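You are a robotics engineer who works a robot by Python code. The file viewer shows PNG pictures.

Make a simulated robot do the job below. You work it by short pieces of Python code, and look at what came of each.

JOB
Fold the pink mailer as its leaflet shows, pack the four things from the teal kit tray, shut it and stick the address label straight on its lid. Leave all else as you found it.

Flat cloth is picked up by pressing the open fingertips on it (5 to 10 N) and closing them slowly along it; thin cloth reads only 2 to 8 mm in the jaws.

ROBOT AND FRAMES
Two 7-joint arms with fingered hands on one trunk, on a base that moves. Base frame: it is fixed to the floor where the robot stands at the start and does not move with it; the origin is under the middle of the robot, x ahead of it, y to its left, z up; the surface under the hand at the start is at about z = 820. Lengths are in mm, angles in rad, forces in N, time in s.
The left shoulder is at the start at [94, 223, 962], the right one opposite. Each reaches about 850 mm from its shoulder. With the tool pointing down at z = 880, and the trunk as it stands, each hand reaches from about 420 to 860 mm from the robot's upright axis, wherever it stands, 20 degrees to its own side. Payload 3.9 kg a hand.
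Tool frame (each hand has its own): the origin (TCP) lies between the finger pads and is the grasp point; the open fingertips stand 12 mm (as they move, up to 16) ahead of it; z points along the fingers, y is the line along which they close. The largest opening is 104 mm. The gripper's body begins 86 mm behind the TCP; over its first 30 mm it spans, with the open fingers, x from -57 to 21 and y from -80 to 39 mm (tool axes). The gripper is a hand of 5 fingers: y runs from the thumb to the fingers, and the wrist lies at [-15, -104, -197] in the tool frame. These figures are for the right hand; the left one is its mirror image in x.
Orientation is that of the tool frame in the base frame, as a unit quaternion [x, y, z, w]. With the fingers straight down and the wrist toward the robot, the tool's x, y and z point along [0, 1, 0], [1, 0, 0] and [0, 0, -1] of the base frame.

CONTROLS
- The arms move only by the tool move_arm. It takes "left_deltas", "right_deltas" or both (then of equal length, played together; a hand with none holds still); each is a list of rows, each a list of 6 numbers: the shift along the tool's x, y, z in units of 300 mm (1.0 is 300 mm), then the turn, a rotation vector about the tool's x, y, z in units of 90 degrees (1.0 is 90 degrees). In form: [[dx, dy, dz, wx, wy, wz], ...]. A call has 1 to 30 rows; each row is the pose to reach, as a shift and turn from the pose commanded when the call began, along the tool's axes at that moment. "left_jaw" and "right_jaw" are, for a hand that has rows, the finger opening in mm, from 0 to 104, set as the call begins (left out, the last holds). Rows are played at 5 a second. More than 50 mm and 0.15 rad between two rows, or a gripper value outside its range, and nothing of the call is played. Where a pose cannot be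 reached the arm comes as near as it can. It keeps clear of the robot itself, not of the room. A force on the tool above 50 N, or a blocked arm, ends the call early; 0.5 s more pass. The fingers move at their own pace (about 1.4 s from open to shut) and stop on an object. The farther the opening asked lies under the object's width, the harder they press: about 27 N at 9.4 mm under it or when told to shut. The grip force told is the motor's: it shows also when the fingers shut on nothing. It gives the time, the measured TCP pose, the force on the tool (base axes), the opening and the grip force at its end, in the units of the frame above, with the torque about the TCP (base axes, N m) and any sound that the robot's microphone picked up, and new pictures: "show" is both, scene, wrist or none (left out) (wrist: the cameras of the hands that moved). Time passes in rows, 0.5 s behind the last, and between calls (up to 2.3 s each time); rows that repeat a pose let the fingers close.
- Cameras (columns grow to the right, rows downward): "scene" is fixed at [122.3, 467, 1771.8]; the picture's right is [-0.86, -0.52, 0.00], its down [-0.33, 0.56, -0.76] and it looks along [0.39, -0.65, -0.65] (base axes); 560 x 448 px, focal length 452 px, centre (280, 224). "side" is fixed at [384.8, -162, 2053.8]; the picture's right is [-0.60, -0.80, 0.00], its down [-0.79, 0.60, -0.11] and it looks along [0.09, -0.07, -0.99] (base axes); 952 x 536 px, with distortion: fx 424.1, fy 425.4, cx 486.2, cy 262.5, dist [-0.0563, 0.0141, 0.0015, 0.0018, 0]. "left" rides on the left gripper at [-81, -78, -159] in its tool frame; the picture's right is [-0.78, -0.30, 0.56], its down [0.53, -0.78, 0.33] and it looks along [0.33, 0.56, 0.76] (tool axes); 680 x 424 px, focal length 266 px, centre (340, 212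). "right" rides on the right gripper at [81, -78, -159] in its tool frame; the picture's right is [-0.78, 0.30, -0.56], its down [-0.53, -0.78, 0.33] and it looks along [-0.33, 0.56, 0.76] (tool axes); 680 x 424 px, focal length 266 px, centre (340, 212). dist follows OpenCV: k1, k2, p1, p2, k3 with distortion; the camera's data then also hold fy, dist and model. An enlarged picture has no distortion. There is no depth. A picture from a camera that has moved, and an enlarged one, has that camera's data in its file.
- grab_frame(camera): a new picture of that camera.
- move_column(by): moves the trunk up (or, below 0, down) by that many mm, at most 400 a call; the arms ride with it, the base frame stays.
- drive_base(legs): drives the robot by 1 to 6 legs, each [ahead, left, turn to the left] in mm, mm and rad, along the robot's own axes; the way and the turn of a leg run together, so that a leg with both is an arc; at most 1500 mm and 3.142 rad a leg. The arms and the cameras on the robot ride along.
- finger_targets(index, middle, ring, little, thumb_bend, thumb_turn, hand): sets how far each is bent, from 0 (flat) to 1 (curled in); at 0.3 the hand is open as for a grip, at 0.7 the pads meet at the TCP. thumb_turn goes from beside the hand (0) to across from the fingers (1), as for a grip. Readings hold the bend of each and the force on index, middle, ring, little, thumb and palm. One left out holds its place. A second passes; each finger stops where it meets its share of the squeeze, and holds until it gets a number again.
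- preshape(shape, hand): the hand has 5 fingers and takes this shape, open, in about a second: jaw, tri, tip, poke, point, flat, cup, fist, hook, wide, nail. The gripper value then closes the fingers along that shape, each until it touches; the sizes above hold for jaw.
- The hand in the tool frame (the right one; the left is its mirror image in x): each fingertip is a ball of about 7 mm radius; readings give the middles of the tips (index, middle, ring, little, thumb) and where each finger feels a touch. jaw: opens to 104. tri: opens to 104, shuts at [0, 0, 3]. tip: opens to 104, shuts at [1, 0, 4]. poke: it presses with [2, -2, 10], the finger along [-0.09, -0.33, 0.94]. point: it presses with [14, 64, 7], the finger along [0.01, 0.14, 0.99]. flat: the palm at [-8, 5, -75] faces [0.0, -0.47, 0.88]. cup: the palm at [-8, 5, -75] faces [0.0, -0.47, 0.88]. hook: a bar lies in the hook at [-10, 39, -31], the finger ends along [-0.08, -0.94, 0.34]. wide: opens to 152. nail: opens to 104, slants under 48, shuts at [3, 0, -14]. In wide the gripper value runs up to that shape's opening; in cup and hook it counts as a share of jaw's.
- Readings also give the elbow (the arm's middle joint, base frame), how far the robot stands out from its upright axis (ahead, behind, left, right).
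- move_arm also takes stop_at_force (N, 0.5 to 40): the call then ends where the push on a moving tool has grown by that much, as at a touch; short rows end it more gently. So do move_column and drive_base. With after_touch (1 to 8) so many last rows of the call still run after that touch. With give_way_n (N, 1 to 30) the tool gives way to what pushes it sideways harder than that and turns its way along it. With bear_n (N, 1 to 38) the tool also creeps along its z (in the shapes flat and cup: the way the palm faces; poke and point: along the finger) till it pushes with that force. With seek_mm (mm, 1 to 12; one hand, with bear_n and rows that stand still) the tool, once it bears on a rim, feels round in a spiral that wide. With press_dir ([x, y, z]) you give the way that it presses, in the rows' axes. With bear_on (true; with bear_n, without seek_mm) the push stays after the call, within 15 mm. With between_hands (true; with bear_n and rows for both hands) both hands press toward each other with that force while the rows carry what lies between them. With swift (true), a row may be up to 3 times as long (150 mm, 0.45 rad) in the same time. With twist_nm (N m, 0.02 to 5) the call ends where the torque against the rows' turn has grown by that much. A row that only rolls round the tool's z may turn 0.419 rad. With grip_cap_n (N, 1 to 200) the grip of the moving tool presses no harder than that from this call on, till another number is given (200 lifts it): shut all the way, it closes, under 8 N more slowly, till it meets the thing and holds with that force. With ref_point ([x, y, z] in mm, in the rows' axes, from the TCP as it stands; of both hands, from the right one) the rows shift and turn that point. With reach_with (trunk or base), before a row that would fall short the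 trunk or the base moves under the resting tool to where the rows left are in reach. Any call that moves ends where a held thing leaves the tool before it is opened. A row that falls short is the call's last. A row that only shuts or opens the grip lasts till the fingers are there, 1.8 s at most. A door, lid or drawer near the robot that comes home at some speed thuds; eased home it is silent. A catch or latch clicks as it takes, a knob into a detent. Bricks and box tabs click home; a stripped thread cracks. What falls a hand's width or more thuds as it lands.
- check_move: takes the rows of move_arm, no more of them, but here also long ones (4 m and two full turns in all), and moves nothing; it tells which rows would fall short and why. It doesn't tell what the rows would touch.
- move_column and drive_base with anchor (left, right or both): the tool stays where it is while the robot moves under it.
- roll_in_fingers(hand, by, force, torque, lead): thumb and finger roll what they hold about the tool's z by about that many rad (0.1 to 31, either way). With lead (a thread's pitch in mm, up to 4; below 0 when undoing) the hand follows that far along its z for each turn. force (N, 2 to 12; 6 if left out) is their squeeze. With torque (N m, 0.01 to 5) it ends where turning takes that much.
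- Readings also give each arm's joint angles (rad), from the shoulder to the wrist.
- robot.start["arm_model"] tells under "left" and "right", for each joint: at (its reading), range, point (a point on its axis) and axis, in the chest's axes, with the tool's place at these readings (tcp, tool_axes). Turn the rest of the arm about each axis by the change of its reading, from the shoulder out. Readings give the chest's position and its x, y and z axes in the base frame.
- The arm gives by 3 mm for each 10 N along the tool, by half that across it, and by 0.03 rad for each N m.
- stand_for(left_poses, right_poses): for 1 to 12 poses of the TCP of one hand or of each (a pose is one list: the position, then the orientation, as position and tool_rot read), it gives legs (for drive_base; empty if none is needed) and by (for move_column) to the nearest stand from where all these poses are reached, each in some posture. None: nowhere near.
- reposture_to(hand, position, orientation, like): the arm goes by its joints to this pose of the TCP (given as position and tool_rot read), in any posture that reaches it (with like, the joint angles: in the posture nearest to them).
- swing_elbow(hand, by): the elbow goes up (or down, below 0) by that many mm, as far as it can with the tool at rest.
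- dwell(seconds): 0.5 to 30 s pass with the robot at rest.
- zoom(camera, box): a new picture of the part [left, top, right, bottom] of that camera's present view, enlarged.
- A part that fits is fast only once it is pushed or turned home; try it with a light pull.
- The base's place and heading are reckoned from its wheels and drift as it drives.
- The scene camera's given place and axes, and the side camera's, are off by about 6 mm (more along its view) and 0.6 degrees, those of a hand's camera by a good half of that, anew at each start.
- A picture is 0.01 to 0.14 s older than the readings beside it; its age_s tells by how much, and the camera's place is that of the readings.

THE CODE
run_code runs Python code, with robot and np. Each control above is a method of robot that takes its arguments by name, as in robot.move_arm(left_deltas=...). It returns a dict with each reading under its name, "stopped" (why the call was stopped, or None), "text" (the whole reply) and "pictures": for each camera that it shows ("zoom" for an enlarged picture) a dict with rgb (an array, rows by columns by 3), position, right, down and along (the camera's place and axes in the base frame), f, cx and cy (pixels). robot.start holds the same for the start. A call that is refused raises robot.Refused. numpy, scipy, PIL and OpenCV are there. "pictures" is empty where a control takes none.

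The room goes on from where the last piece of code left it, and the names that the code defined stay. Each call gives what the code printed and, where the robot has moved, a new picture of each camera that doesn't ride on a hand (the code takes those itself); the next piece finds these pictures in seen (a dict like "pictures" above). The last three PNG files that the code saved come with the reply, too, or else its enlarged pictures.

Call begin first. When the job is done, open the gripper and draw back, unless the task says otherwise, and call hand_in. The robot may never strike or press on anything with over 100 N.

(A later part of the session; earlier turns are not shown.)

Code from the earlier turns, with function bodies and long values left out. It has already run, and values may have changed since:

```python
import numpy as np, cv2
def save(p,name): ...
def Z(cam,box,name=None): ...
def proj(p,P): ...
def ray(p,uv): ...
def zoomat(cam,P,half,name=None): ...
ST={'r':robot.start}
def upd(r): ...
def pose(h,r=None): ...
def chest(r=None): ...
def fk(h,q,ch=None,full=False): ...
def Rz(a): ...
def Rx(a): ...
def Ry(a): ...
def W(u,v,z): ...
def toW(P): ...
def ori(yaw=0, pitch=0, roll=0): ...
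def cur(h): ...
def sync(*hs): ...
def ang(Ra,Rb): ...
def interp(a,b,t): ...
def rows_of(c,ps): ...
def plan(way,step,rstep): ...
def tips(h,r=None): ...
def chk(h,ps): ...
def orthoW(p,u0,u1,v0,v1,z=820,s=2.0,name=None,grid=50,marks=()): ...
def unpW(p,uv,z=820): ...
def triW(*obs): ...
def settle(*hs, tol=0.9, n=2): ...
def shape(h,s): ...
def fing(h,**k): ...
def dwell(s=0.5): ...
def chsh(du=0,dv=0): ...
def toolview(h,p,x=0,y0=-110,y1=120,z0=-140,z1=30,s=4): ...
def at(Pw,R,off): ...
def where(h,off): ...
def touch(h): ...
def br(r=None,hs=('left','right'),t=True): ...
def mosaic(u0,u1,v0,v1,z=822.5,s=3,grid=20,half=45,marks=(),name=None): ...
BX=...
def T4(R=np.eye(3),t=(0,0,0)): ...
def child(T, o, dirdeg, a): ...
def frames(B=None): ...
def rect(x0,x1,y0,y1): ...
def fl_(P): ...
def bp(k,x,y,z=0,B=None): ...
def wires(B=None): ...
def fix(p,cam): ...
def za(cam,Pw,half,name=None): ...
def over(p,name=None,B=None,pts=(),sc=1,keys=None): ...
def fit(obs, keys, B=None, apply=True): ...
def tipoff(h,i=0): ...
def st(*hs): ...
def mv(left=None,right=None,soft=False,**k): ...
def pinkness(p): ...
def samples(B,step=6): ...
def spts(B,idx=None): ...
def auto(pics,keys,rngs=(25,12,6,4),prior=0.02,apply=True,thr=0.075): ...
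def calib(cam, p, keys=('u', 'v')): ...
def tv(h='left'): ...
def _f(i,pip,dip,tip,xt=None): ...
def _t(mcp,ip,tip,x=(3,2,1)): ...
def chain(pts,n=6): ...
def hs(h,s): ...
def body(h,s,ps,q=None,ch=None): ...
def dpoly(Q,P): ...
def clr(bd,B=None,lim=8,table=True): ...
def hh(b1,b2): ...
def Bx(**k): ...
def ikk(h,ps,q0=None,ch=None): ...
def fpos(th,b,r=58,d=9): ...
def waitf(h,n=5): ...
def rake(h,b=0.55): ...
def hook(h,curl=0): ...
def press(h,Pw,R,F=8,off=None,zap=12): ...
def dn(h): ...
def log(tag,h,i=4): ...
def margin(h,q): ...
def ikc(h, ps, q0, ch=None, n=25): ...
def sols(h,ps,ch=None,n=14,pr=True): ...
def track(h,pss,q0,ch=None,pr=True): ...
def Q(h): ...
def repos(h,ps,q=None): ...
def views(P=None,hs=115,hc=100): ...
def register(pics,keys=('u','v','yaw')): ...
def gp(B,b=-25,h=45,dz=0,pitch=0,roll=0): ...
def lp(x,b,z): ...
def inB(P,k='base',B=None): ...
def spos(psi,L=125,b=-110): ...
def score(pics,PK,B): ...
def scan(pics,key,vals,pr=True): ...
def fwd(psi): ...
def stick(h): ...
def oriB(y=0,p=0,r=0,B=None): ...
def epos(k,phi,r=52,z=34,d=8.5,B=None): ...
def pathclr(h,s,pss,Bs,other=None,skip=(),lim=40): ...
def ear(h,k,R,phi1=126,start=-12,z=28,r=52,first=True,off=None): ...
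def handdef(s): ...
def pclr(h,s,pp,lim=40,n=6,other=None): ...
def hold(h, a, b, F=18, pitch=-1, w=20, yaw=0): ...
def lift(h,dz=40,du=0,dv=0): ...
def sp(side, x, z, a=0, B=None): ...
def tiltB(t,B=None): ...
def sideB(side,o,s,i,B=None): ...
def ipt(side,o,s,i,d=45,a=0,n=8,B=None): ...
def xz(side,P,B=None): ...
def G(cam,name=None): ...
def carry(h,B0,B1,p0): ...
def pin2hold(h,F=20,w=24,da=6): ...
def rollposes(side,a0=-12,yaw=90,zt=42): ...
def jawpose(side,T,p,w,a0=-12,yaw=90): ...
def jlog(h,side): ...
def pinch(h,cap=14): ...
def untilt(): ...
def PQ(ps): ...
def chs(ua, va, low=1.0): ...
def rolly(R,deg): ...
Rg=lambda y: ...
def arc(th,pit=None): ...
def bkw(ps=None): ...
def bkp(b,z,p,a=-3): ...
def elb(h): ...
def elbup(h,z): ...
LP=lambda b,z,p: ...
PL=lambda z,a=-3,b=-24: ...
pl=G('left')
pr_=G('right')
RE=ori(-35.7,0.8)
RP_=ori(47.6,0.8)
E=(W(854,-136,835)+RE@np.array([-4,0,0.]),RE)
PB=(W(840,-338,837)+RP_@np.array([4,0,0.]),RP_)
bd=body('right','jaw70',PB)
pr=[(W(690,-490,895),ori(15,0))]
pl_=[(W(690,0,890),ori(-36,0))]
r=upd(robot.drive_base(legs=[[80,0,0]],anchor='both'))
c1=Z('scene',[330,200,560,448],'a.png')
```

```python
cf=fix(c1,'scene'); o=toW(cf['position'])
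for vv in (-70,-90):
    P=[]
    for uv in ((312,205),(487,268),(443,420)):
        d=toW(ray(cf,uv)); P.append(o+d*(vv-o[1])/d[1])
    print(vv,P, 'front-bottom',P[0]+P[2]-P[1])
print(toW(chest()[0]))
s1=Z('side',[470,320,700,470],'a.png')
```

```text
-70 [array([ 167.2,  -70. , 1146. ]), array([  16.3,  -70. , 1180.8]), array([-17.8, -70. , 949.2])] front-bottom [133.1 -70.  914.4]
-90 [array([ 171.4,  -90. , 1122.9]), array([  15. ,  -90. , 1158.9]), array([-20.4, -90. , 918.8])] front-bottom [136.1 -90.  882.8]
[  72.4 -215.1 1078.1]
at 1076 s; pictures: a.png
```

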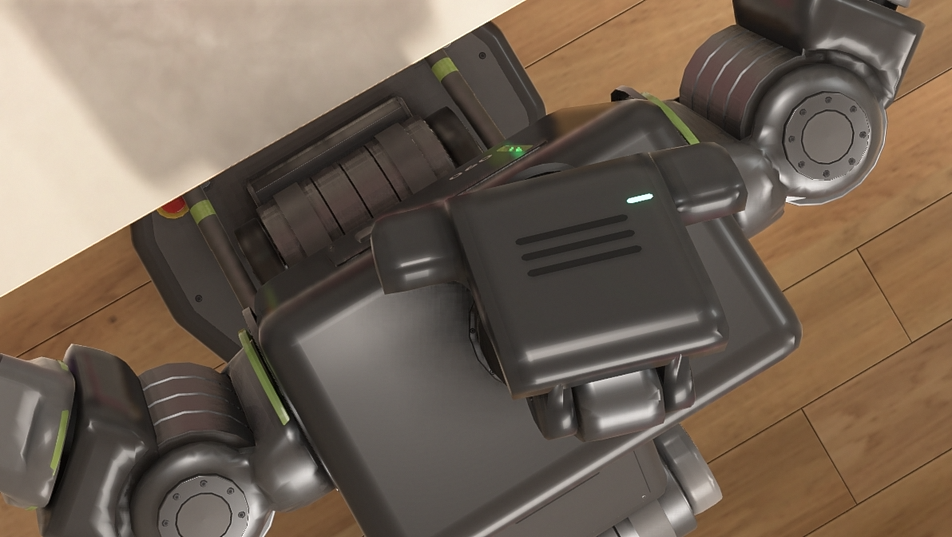

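```python
r=upd(robot.drive_base(legs=[[55,0,0]],anchor='both')); sync(); br(); print(r['robot x, y, heading'],elb('left'),elb('right'))
pl_=[(W(770,-70,885),RE),(E[0]+[0,0,40],RE)]
pr=[(W(770,-420,890),RP_),(PB[0]+[0,0,45],RP_)]
print(robot.check_move(right_deltas=rows_of(cur('right'),pr+[PB]),left_deltas=rows_of(cur('left'),pl_+[E]))['text'][:400].split('\n')[0])
print(hh(body('left','tri70',E),body('right','jaw70',PB)))
mv(left=pl_[:1],right=pr[:1],step=20,quiet=True)
for h,sh in (('left','tri70'),('right','jaw70')): print(elb(h),clr(body(h,sh,pose(h),Q(h)),lim=80,table=False)[:2])
pl=G('left'); pr_=G('right')
orthoW(pl,780,930,-220,-50,z=835,s=4,name='b.png',grid=10); orthoW(pr_,770,910,-410,-260,z=842,s=4,name='c.png',grid=10)
```

```text
L [689.7  -2.2 887. ] F [ 0.2  0.  -1.1] w 72.0 ff [0.1, 0.0, 0.0, 0.0, 0.1, 0.0]  
R [ 694.  -491.3  897.2] F [ 0.1  0.1 -0.6] w 74.5 ff [0.0, 0.0, 0.0, 0.0, 0.1, 0.0]  
[83.0, -229.9, -0.128] [ 375.1  248.7 1152.4] [ 349.5 -705.2 1117.6]
every row is in reach
(101.4, 'I', 'I')
[ 442.4  167.2 1142. ] [(79.2, 'tk', 'cam')]
[ 428.1 -633.7 1092.7] []
at 1080 s; pictures: scene, side, b.png, c.png
```

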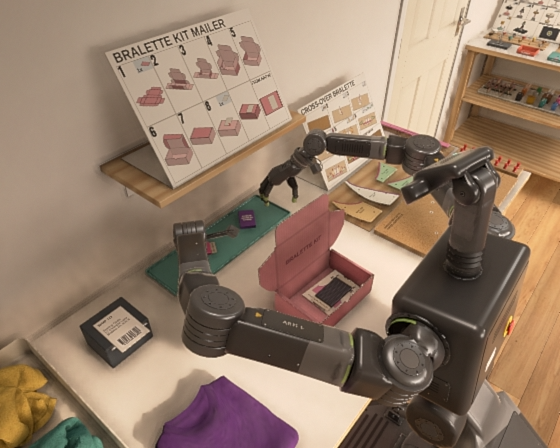

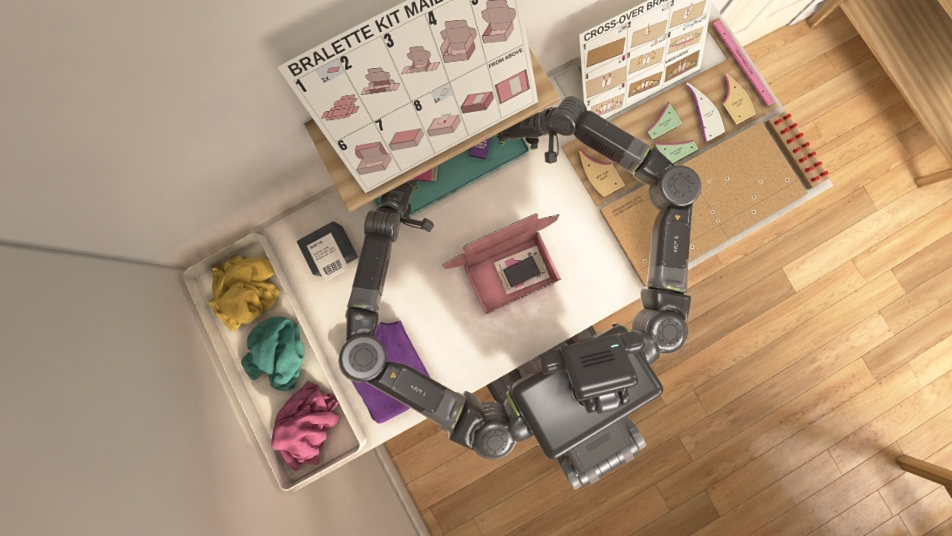

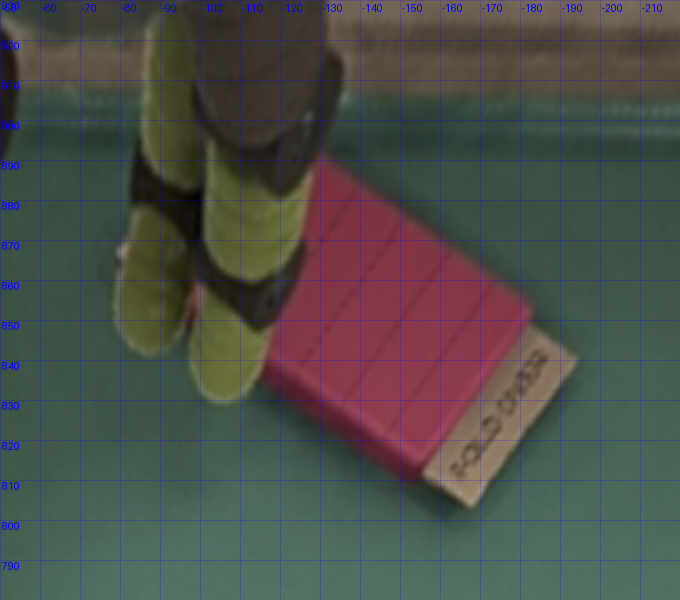

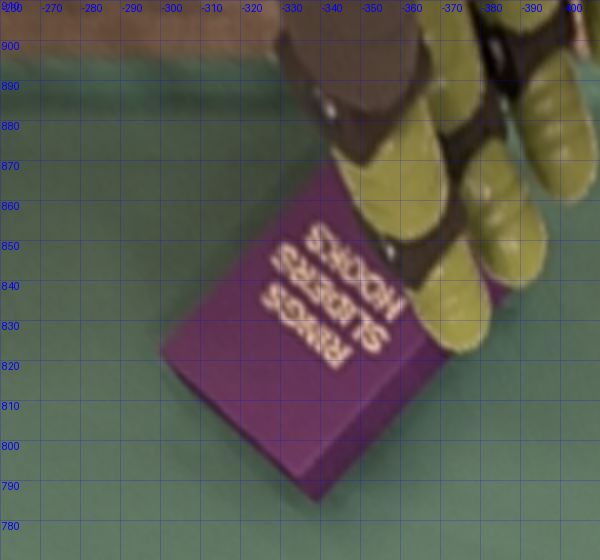

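```python
E=(W(855,-137,835)+RE@np.array([-2,0,0.]),RE); PB=(W(839,-340,837)+RP_@np.array([5,0,0.]),RP_)
mv(left=(E[0]+[0,0,30],RE),right=(PB[0]+[0,0,30],RP_),step=15,quiet=True); st('left','right')
for h,sh in (('left','tri70'),('right','jaw70')): print(elb(h),clr(body(h,sh,pose(h),Q(h)),lim=80,table=False)[:2])
mv(left=(E[0]+[0,0,12],RE),right=(PB[0]+[0,0,11],RP_),step=6,quiet=True,stop_at_force=2)
mv(left=(E[0]+[0,0,-6],RE),step=2,stop_at_force=1.5)
mv(right=(PB[0]+[0,0,-1],RP_),step=2,stop_at_force=1.5)
save(G('left'),'a.png'); save(G('right'),'b.png')
for h,sh in (('left','tri70'),('right','jaw70')): print(elb(h),clr(body(h,sh,pose(h),Q(h)),lim=80,table=False)[:2])
```

```text
[ 487.8   45.3 1087.6] [(68.6, 'dl', 'arm')]
[ 484.3 -520.1 1072.3] [(78.2, 'dr', 'arm')]
L [ 853.4 -138.4  835.9] F [-0.9 -0.4  1.8] w 72.1 ff [0.1, 0.6, 0.0, 0.1, 1.0, 0.0]   touch M:[13.5 44.4 12.4]@[ 897.5 -153.4  824. ] T:[ -3.8 -50.   11.2]@[ 810.6 -112.5  824.1]
  STOP: stopped in row 8 (left hand): the force on the tool changed by as much as was asked; the commanded pose now li
R [ 834.6 -334.3  838.5] F [-0.5 -0.3 -0.7] w 74.5 ff [0.0, 0.0, 0.0, 0.1, 0.0, 0.1] err [-0.7  2.3  2.5] 
[ 490.7   44.  1074.2] [(56.0, 'dl', 'arm')]
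[ 483.4 -516.6 1061.6] [(68.4, 'dr', 'arm')]
at 1090 s; pictures: scene, side, a.png, b.png
```

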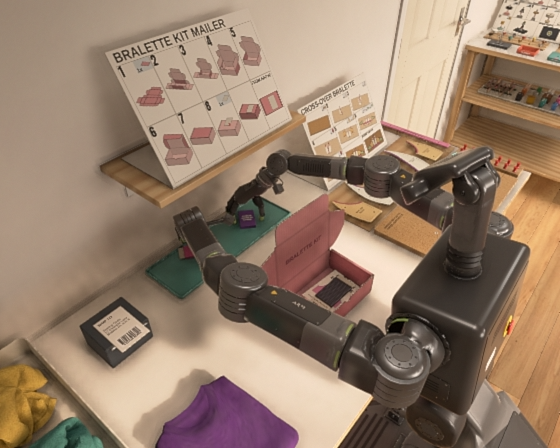

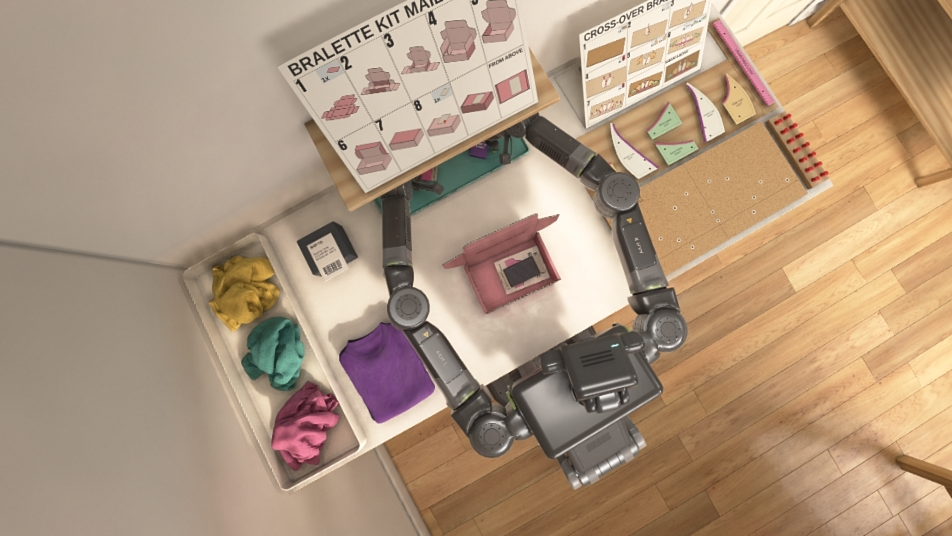

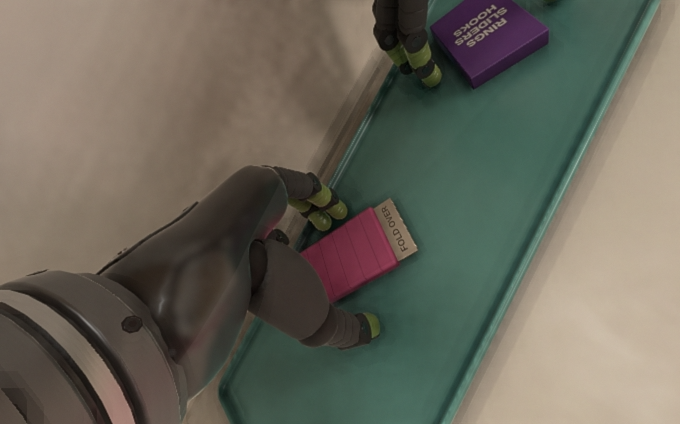

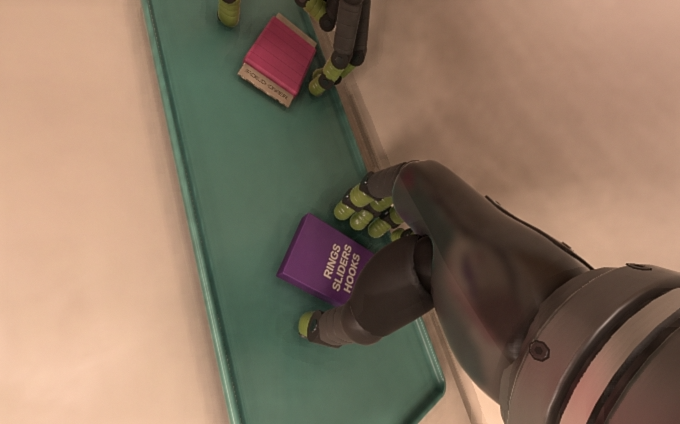

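```python
sync()
mv(left=(pose('left')[0]+[0,0,0.7],None),right=(pose('right')[0]+[0,0,-1],None),lj=32,rj=32,grip_cap_n=10,hold=7)
mv(left=(cur('left')[0]+W(-4,0,25),None),right=(cur('right')[0]+W(0,0,25),None),step=5,hold=1)
save(G('left'),'a.png'); save(G('right'),'b.png')
```

```text
L [ 851.8 -138.4  837.4] F [0.1 0.3 0.6] w 44.3 ff [4.9, 4.7, 0.1, 0.1, 9.7, 0.0] err [-1.5  0.1  0.8]  touch I:[-9.2 24.6  3.7]@[ 866.5 -160.2  834. ] M:[ 8.  25.3  4.6]@[ 877.1 -146.7  833.1] T:[  0.1 -26.4   3.2]@[ 830.4 -123.   833.9]
R [ 836.4 -334.1  838.1] F [0.1 0.  0.2] w 42.9 ff [5.1, 3.2, 1.5, 0.0, 10.3, 0.0] err [1.8 0.2 0.6]  touch I:[ 5.6 23.1  3.9]@[ 848.  -313.3  834.6] M:[-11.7  23.5   3.9]@[ 861.  -324.8  834.5] R:[-27.8  22.    1.1]@[ 871.8 -336.8  837.1] T:[  0.3 -27.3   2.7]@[ 817.7 -353.9  835. ]
L [ 848.  -136.5  862.5] F [ 0.1 -0.5 -0.1] w 43.9 ff [4.9, 4.5, 0.1, 0.0, 9.3, 0.0] err [-1.3  2.   0.9]  touch I:[-8.3 24.3  3.6]@[ 863.  -157.4  859.2] M:[ 8.1 25.   4.2]@[ 873.1 -144.5  858.6] T:[  0.3 -26.3   2.9]@[ 826.8 -121.   859.3]
R [ 835.6 -333.1  861.7] F [-1.  -0.3 -0.2] w 42.3 ff [4.9, 3.3, 1.6, 0.0, 9.7, 0.0] err [ 0.9  1.2 -0.8]  touch I:[ 5.7 23.5  4.5]@[ 847.4 -311.9  857.6] M:[-9.7 23.3  4.1]@[ 858.5 -322.5  857.9] R:[-27.6  21.8   1.3]@[ 870.6 -335.8  860.5] T:[ -0.1 -27.3   3.1]@[ 817.1 -353.2  858.2]
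at 1094 s; pictures: scene, side, a.png, b.png
```

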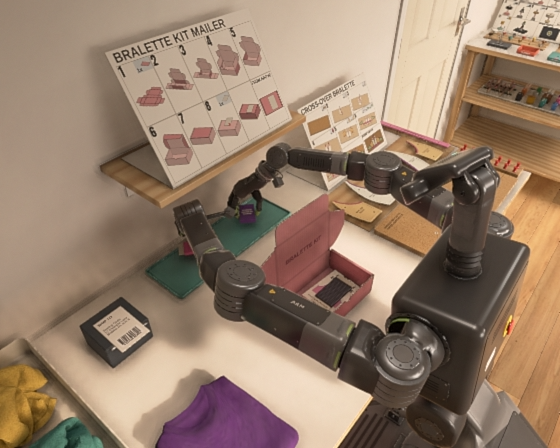

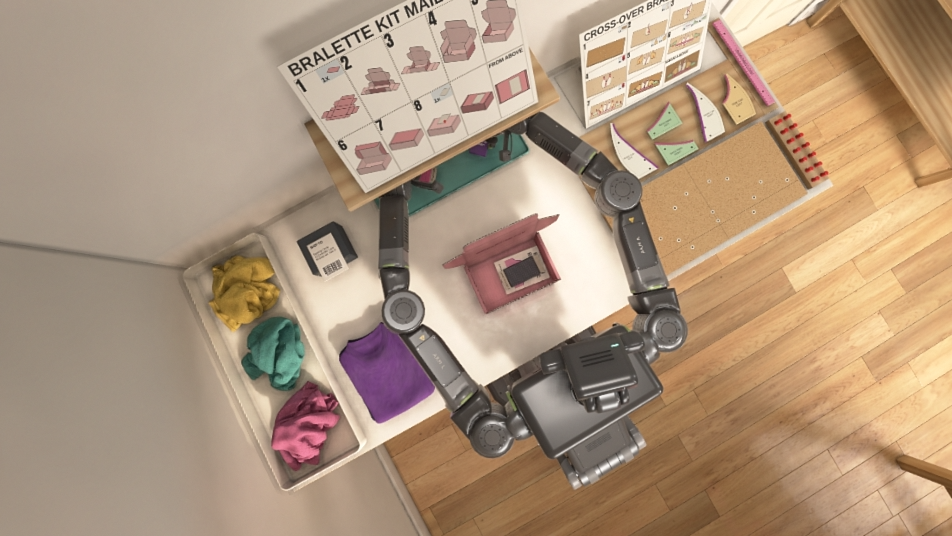

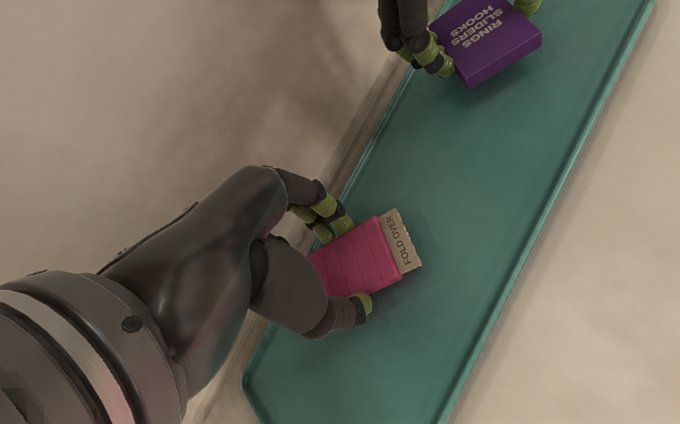

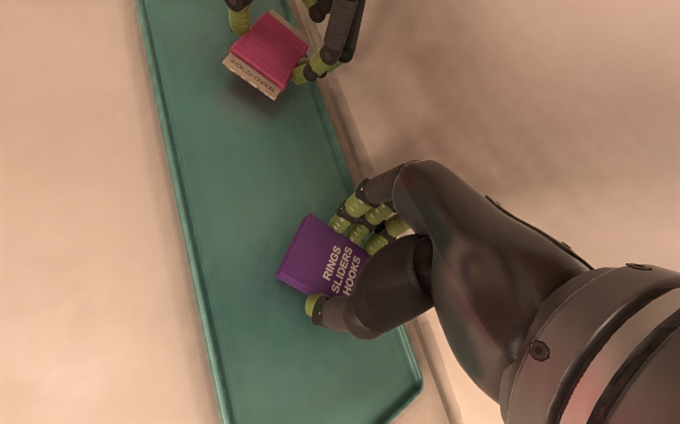

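```python
pl_=[(W(770,-60,880),RE),(W(690,35,885),RE)]; pr=[(W(770,-420,880),RP_),(W(690,-500,890),ori(40,0.8))]
pclr('left','tri44',pl_,lim=70); pclr('right','jaw44',pr,lim=70)
mv(left=pl_,right=pr,step=15)
for du in (-60,-120,-185):
    print([clr(body(h,sh,(cur(h)[0]+W(du,0,0),cur(h)[1])),lim=70,table=False)[:1] for h,sh in (('left','tri44'),('right','jaw44'))])
r=upd(robot.drive_base(legs=[[-185,0,0]])); sync(); br(); print(r['robot x, y, heading'],elb('left'),elb('right'))
pl=G('left'); pr_=G('right'); over(pl,'a.png',sc=1.5); over(pr_,'b.png',sc=1.5)
```

```text
left clear [(29.7, 'table', 'M'), (48.1, 'table', 'M')]
right clear [(30.5, 'table', 'M'), (48.1, 'table', 'M')]
L [686.9  36.5 884.4] F [0.3 0.4 0.1] w 44.3 ff [4.8, 4.8, 0.0, 0.1, 9.7, 0.1] err [-3.1  1.5 -0.6]  touch I:[-8.6 24.1  4.2]@[701.4  15.4 880.5] M:[ 8.1 24.4  4.4]@[711.4  28.7 880.3] T:[ -1.  -25.6   2.8]@[665.7  50.8 881.3]
R [ 688.9 -500.5  888. ] F [ 0.  -0.2 -0.1] w 42.3 ff [5.4, 3.2, 1.2, 0.0, 9.9, 0.1] err [-1.1 -0.5 -2. ]  touch I:[ 6.2 23.3  3.5]@[ 702.7 -480.7  884.9] M:[-10.4  22.5   4.1]@[ 712.8 -493.9  884.2] R:[-27.1  22.    0.7]@[ 723.2 -507.   887.6] T:[  1.4 -27.6   3. ]@[ 666.9 -517.2  884.6]
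[[], []]
[[], []]
[[(69.4, 'dl', 'I')], [(69.0, 'dr', 'I')]]
L [495.6  37.5 884.8] F [ 0.   0.6 -0.5] w 44.3 ff [4.7, 4.9, 0.0, 0.1, 9.7, 0.1]   touch I:[-8.5 24.1  3.8]@[510.2  16.4 881.3] M:[ 9.2 24.7  3.7]@[521.   30.4 881.5] T:[ -1.4 -26.7   3.6]@[473.1  51.9 880.8]
R [ 500.2 -501.   888.4] F [0.7 0.9 0.1] w 41.8 ff [4.9, 3.0, 1.8, 0.0, 9.9, 0.0]   touch I:[ 6.1 23.   3.7]@[ 513.9 -481.4  885. ] M:[-10.5  22.5   4.6]@[ 524.2 -494.4  884.1] R:[-27.   22.1   1.7]@[ 534.6 -507.2  887. ] T:[ -0.1 -27.5   3.1]@[ 479.3 -518.8  884.9]
[-104.3, -205.4, -0.124] [ 161.4  265.2 1132.1] [ 151.7 -710.2 1095.7]
at 1100 s; pictures: scene, side, a.png, b.png
```

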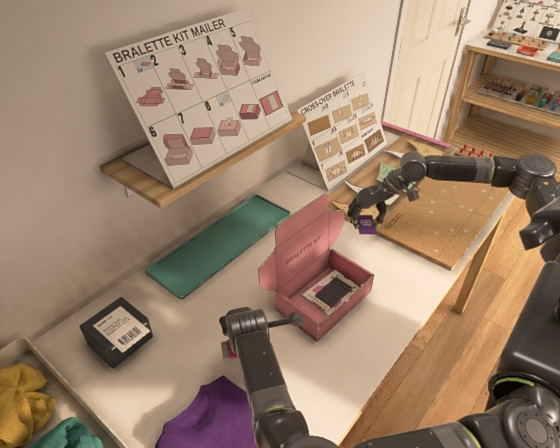

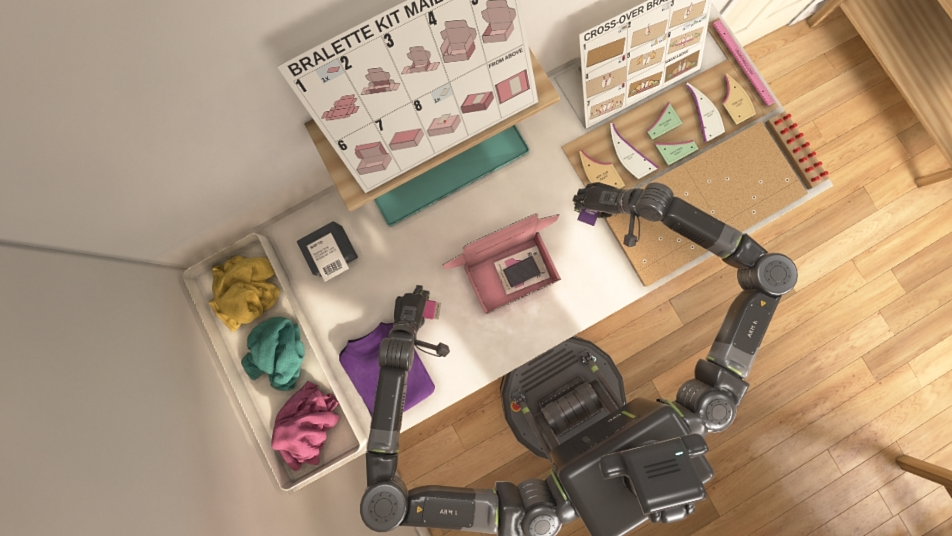

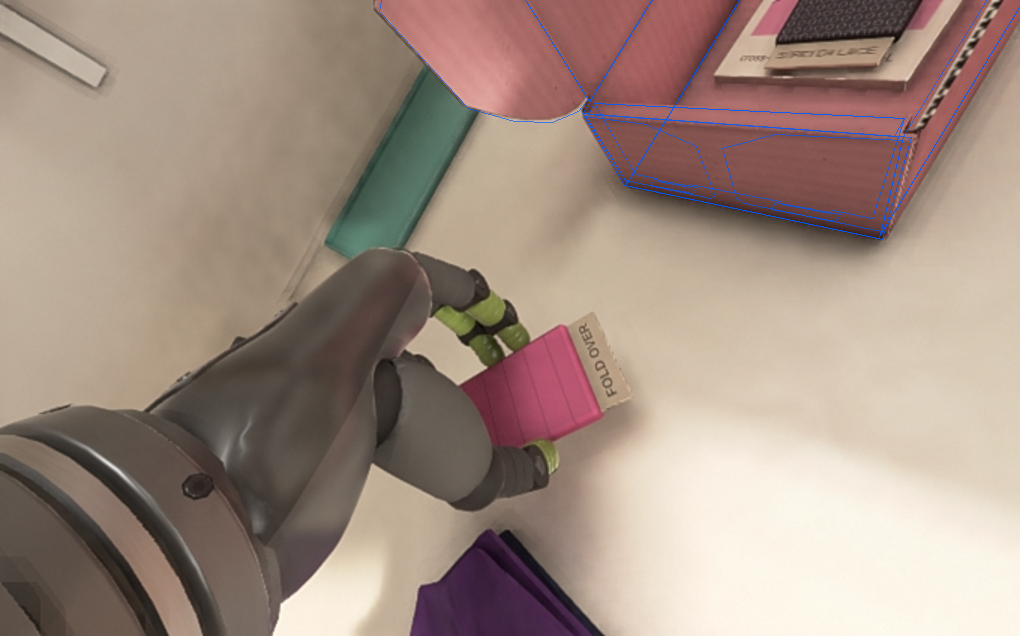

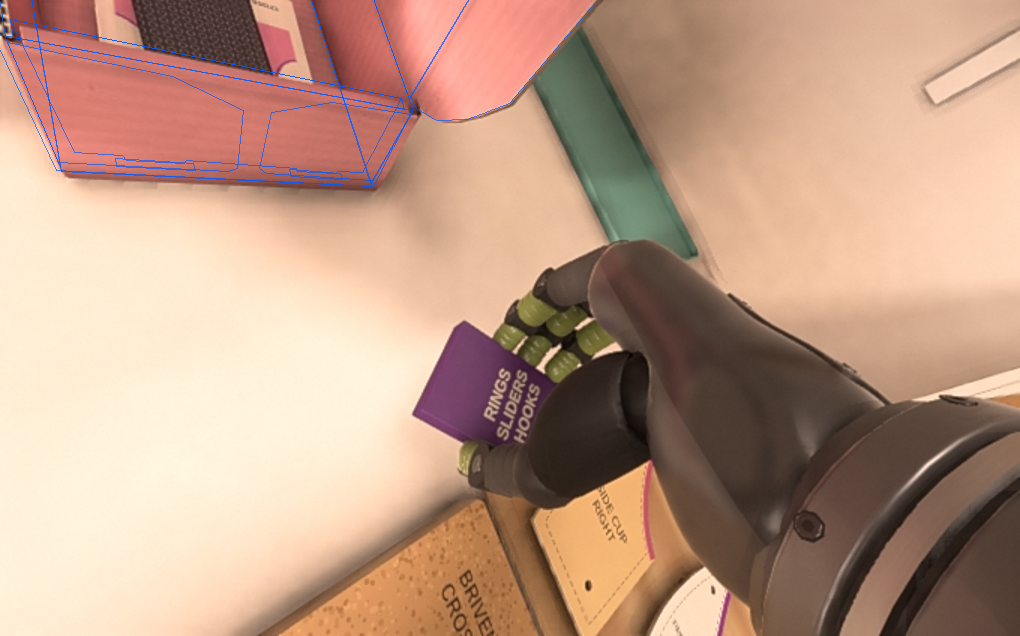

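```python
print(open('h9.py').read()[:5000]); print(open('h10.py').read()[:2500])
print(BX); br()
p=G('scene'); over(p,'a.png',sc=1.8)
s,c=views(); over(s,'b.png'); over(c,'c.png')
```

```text
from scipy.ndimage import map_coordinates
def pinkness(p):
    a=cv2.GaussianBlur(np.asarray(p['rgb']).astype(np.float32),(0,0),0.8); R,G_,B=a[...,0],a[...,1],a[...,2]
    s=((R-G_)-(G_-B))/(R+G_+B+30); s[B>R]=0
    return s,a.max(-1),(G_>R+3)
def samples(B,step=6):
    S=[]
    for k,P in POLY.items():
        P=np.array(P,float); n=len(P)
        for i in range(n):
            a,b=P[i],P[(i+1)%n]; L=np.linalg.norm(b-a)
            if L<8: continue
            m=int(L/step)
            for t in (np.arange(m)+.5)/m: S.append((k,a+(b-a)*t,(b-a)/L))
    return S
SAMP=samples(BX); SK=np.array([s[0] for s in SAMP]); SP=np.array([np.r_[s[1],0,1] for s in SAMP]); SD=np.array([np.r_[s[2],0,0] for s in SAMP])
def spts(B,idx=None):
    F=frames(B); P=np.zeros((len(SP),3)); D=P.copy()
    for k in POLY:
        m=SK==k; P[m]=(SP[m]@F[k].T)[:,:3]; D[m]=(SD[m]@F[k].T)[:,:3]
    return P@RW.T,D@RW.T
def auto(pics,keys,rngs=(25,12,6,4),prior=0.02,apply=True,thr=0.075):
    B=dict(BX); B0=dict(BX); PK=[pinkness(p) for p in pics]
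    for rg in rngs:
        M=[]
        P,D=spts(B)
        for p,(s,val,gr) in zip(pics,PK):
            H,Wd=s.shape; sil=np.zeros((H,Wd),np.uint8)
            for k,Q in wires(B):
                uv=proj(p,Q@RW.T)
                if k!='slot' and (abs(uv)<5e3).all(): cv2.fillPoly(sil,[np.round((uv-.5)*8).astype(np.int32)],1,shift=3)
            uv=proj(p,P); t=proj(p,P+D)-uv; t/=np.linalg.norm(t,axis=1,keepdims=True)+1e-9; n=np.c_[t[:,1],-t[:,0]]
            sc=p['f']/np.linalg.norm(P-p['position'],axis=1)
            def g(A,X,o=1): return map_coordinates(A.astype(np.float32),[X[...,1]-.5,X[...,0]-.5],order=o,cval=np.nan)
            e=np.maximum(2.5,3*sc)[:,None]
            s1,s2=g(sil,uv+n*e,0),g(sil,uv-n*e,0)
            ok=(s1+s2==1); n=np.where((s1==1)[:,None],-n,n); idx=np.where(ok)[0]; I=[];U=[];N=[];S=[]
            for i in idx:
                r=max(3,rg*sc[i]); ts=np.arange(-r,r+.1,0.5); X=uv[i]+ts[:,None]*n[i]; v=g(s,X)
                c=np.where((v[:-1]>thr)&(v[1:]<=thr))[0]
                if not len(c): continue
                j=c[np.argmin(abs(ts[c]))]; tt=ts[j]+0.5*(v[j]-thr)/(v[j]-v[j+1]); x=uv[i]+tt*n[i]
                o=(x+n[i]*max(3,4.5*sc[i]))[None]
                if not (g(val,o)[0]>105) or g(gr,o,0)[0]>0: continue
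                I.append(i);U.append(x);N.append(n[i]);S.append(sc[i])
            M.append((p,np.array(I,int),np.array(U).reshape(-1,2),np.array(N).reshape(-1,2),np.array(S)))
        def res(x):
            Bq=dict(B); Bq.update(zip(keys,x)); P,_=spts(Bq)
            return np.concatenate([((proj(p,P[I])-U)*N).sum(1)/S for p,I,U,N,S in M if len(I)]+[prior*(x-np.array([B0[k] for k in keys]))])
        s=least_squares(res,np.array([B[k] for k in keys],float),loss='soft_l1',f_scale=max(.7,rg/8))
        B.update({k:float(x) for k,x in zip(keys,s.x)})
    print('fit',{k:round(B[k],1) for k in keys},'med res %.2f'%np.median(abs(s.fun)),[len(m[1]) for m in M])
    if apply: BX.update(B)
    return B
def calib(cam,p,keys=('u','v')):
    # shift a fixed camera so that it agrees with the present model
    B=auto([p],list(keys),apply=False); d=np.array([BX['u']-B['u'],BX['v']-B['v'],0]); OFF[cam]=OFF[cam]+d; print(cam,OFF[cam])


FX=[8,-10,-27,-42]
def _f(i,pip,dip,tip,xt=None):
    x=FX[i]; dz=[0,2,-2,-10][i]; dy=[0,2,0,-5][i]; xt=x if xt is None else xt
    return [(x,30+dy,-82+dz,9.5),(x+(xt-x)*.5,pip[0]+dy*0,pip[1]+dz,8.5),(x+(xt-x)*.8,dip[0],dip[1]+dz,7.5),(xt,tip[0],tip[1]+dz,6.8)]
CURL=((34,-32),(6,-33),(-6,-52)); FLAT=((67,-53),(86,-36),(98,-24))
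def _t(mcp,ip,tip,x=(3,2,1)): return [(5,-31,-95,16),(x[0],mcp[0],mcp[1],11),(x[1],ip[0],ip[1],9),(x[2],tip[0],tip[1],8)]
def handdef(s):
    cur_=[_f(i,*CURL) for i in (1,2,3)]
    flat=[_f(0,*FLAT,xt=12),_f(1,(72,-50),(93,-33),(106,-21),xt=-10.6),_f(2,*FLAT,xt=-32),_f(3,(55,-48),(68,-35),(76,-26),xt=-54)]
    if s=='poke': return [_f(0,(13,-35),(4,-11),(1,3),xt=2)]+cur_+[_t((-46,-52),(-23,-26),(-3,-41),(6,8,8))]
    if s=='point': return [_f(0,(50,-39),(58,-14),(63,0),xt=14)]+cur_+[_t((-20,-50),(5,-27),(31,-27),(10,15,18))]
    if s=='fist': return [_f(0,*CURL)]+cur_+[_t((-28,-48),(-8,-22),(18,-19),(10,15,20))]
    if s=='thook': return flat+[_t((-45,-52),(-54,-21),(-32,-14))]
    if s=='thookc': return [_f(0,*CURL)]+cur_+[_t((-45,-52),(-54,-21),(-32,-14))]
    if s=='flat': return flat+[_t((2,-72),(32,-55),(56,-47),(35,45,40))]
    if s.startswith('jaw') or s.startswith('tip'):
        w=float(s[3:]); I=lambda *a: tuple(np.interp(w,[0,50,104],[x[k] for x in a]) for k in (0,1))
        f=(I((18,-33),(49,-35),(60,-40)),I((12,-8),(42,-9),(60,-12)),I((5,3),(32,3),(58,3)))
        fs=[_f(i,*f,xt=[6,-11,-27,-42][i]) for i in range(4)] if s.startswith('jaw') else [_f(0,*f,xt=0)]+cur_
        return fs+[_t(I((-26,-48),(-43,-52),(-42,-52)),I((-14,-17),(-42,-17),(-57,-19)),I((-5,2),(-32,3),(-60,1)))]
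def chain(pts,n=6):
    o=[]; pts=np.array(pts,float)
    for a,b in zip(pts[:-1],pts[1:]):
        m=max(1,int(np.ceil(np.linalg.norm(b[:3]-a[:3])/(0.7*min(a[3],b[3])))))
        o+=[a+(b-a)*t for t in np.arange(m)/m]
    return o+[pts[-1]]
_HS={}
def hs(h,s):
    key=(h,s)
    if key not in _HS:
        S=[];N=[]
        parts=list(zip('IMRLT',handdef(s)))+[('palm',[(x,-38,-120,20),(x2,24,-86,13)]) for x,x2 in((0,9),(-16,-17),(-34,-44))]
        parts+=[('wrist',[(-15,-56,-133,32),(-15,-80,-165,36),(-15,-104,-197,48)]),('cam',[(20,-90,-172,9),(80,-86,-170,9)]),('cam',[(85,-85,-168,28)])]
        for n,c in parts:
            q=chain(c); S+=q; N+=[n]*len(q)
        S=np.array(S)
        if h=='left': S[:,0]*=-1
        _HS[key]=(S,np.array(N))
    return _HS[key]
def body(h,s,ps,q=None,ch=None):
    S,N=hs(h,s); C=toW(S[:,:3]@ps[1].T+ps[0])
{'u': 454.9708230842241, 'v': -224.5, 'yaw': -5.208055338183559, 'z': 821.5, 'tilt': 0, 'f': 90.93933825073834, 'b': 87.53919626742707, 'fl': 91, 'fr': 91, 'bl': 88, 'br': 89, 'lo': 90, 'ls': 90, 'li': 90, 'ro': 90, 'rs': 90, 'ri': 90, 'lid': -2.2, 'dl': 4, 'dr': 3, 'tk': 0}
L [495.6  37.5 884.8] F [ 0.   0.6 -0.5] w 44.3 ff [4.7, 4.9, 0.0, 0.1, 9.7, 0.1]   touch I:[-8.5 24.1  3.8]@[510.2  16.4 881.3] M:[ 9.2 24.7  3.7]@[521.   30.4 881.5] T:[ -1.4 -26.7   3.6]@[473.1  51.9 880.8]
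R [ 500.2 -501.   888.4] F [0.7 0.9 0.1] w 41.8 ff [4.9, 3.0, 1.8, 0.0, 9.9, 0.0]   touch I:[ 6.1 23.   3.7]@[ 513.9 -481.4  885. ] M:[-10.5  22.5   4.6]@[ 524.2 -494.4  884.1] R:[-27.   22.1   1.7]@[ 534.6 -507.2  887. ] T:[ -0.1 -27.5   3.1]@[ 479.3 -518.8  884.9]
at 1100 s; pictures: a.png, b.png, c.png
```

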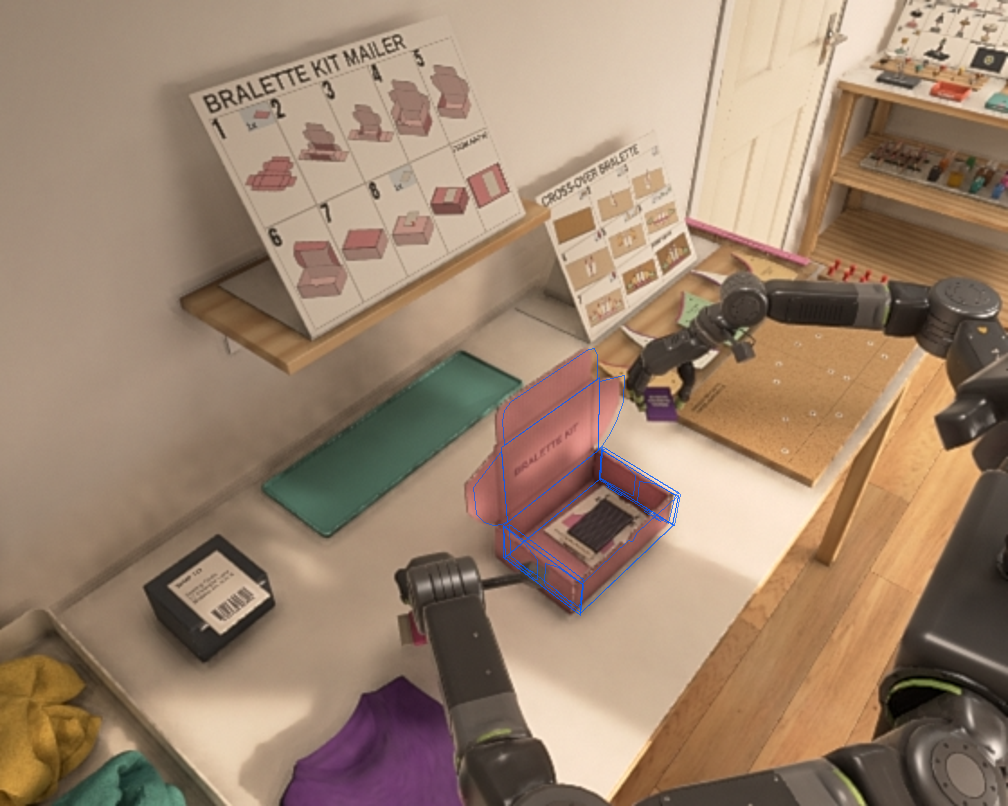

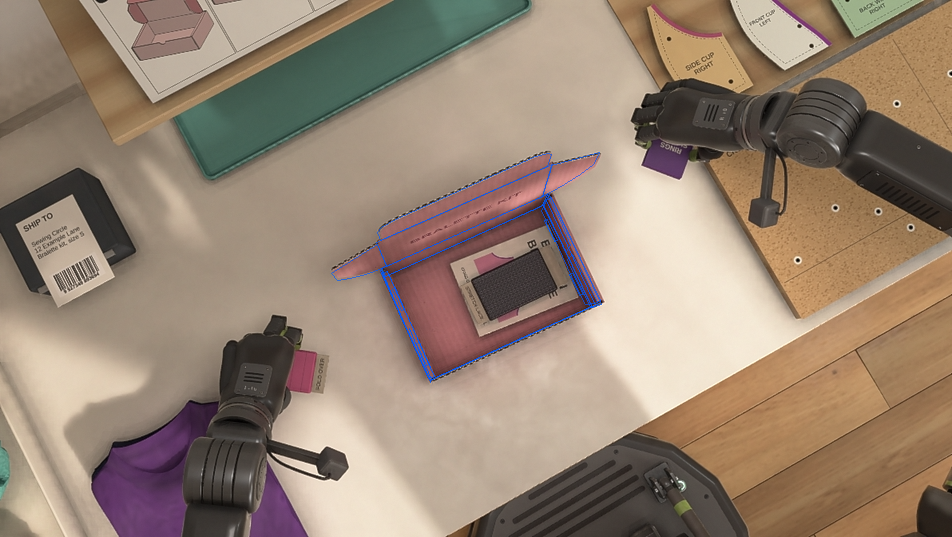

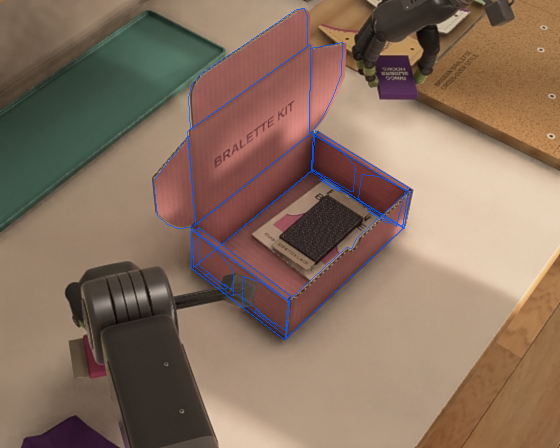

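```python
Re=oriB(0,0.8)
def PB(a,b,z): 
    P=bp('base',a,b,0); P[2]=z; return W(*P)
pathE=[(W(470,30,940),None),(PB(-25,170,940),oriB(-10,0.8)),(PB(-12,60,935),Re),(PB(-4,-22,925),Re),(PB(-2,-22,856),Re)]
pclr('left','tri44',pathE,other=body('right','jaw42',cur('right')))
chk('left',[(p[0],cur('left')[1] if p[1] is None else p[1]) for p in pathE])
print(elb('left'),elb('right'))
```

```text
left clear [(99,), (451.9, 'cam', 'cam'), (99,), (330.0, 'cam', 'cam'), (33.1, 'lo', 'M'), (201.7, 'cam', 'cam'), (29.8, 'lid', 'M'), (119.4, 'cam', 'cam'), (17.3, 'f', 'T'), (115.3, 'cam', 'cam')]
every row is in reach
left fingertips at the last pose, as now bent (base frame): [[441.0, -319.0, 853.0], [445.0, -303.0, 853.0], [415.0, -278.0, 922.0], [417.0, -266.0, 926.0], [385.0, -297.0, 853.0]]
[ 161.4  265.2 1132.1] [ 151.7 -710.2 1095.7]
at 1100 s; pictures: scene, side
```

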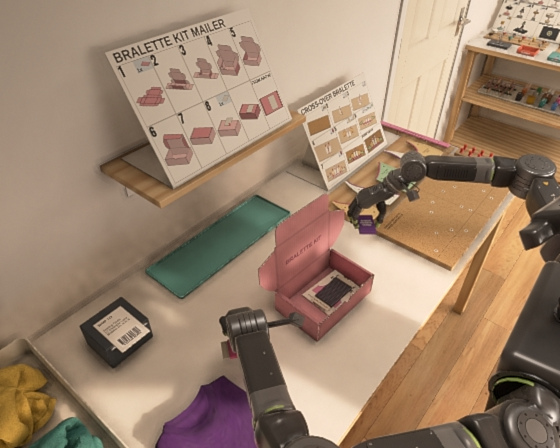

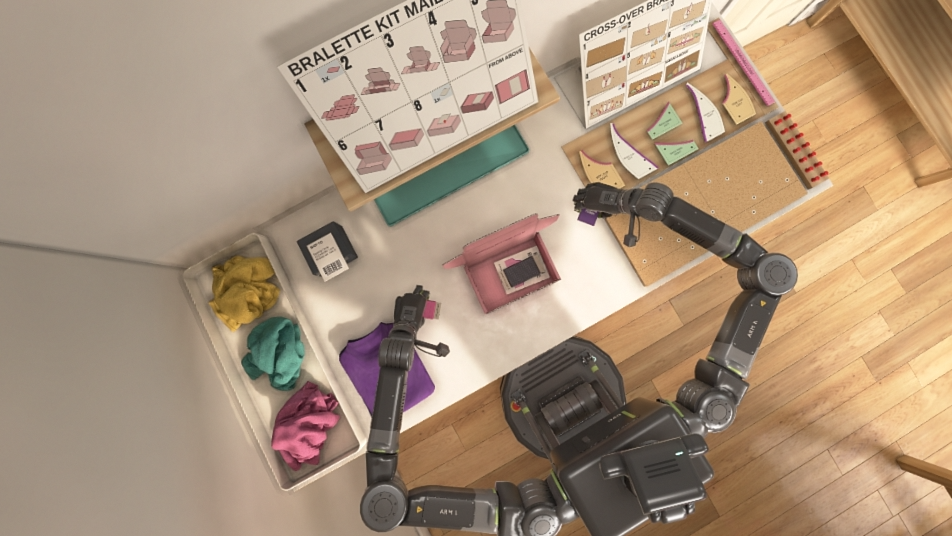

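```python
mv(left=pathE[:4],step=20,rstep=0.08); st('left'); br(); print(elb('left'))
mv(left=(PB(-3,-22,880),Re),step=12); st('left')
s,c=views(hs=70,hc=70); over(s,'a.png'); over(c,'b.png'); over(G('left'),'c.png',sc=1.5)
```

```text
L [ 449.9 -246.1  925.9] F [ 0.2  0.5 -0.5] w 43.9 ff [5.0, 4.5, 0.0, 0.0, 9.5, 0.1] err [ 0.9 -0.1  0.9]  touch I:[-8.5 23.6  3.6]@[ 472.7 -256.8  922.7] M:[ 9.1 24.   3.9]@[ 474.7 -239.3  922.4] T:[ -0.4 -26.2   3.4]@[ 423.8 -244.2  922.1]
L [ 449.9 -246.1  925.8] F [-0.4 -0.2  0. ] w 43.9 ff [5.0, 4.7, 0.0, 0.0, 9.5, 0.1] err [ 0.9 -0.1  0.8]  touch I:[-9.  24.4  4. ]@[ 473.4 -257.3  922.2] M:[ 9.4 23.9  3.8]@[ 474.6 -239.   922.4] T:[  0.2 -25.6   3.2]@[ 424.5 -243.6  922.2]
R [ 500.2 -502.9  888.3] F [ 0.  -0.4  0. ] w 42.4 ff [5.3, 3.3, 1.6, 0.0, 10.3, 0.0]   touch I:[ 5.6 23.5  3.4]@[ 514.5 -483.4  885.3] M:[-10.7  23.    3.5]@[ 524.7 -496.1  885.1] R:[-27.3  22.3   1.2]@[ 534.8 -509.3  887.4] T:[  0.1 -26.3   3.2]@[ 480.1 -519.8  884.7]
[ 265.2   67.  1200.7]
L [ 449.5 -247.3  879.6] F [-1.1 -0.4  0.4] w 43.9 ff [5.0, 4.5, 0.1, 0.0, 9.5, 0.0] err [-0.5 -1.2 -0.4]  touch I:[-9.1 23.9  4.1]@[ 472.5 -258.6  875.9] M:[ 9.2 23.9  4.8]@[ 474.2 -240.4  875.2] T:[  0.2 -25.8   3.1]@[ 423.8 -244.8  876.1]
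at 1108 s; pictures: scene, side, a.png, b.png, c.png
```

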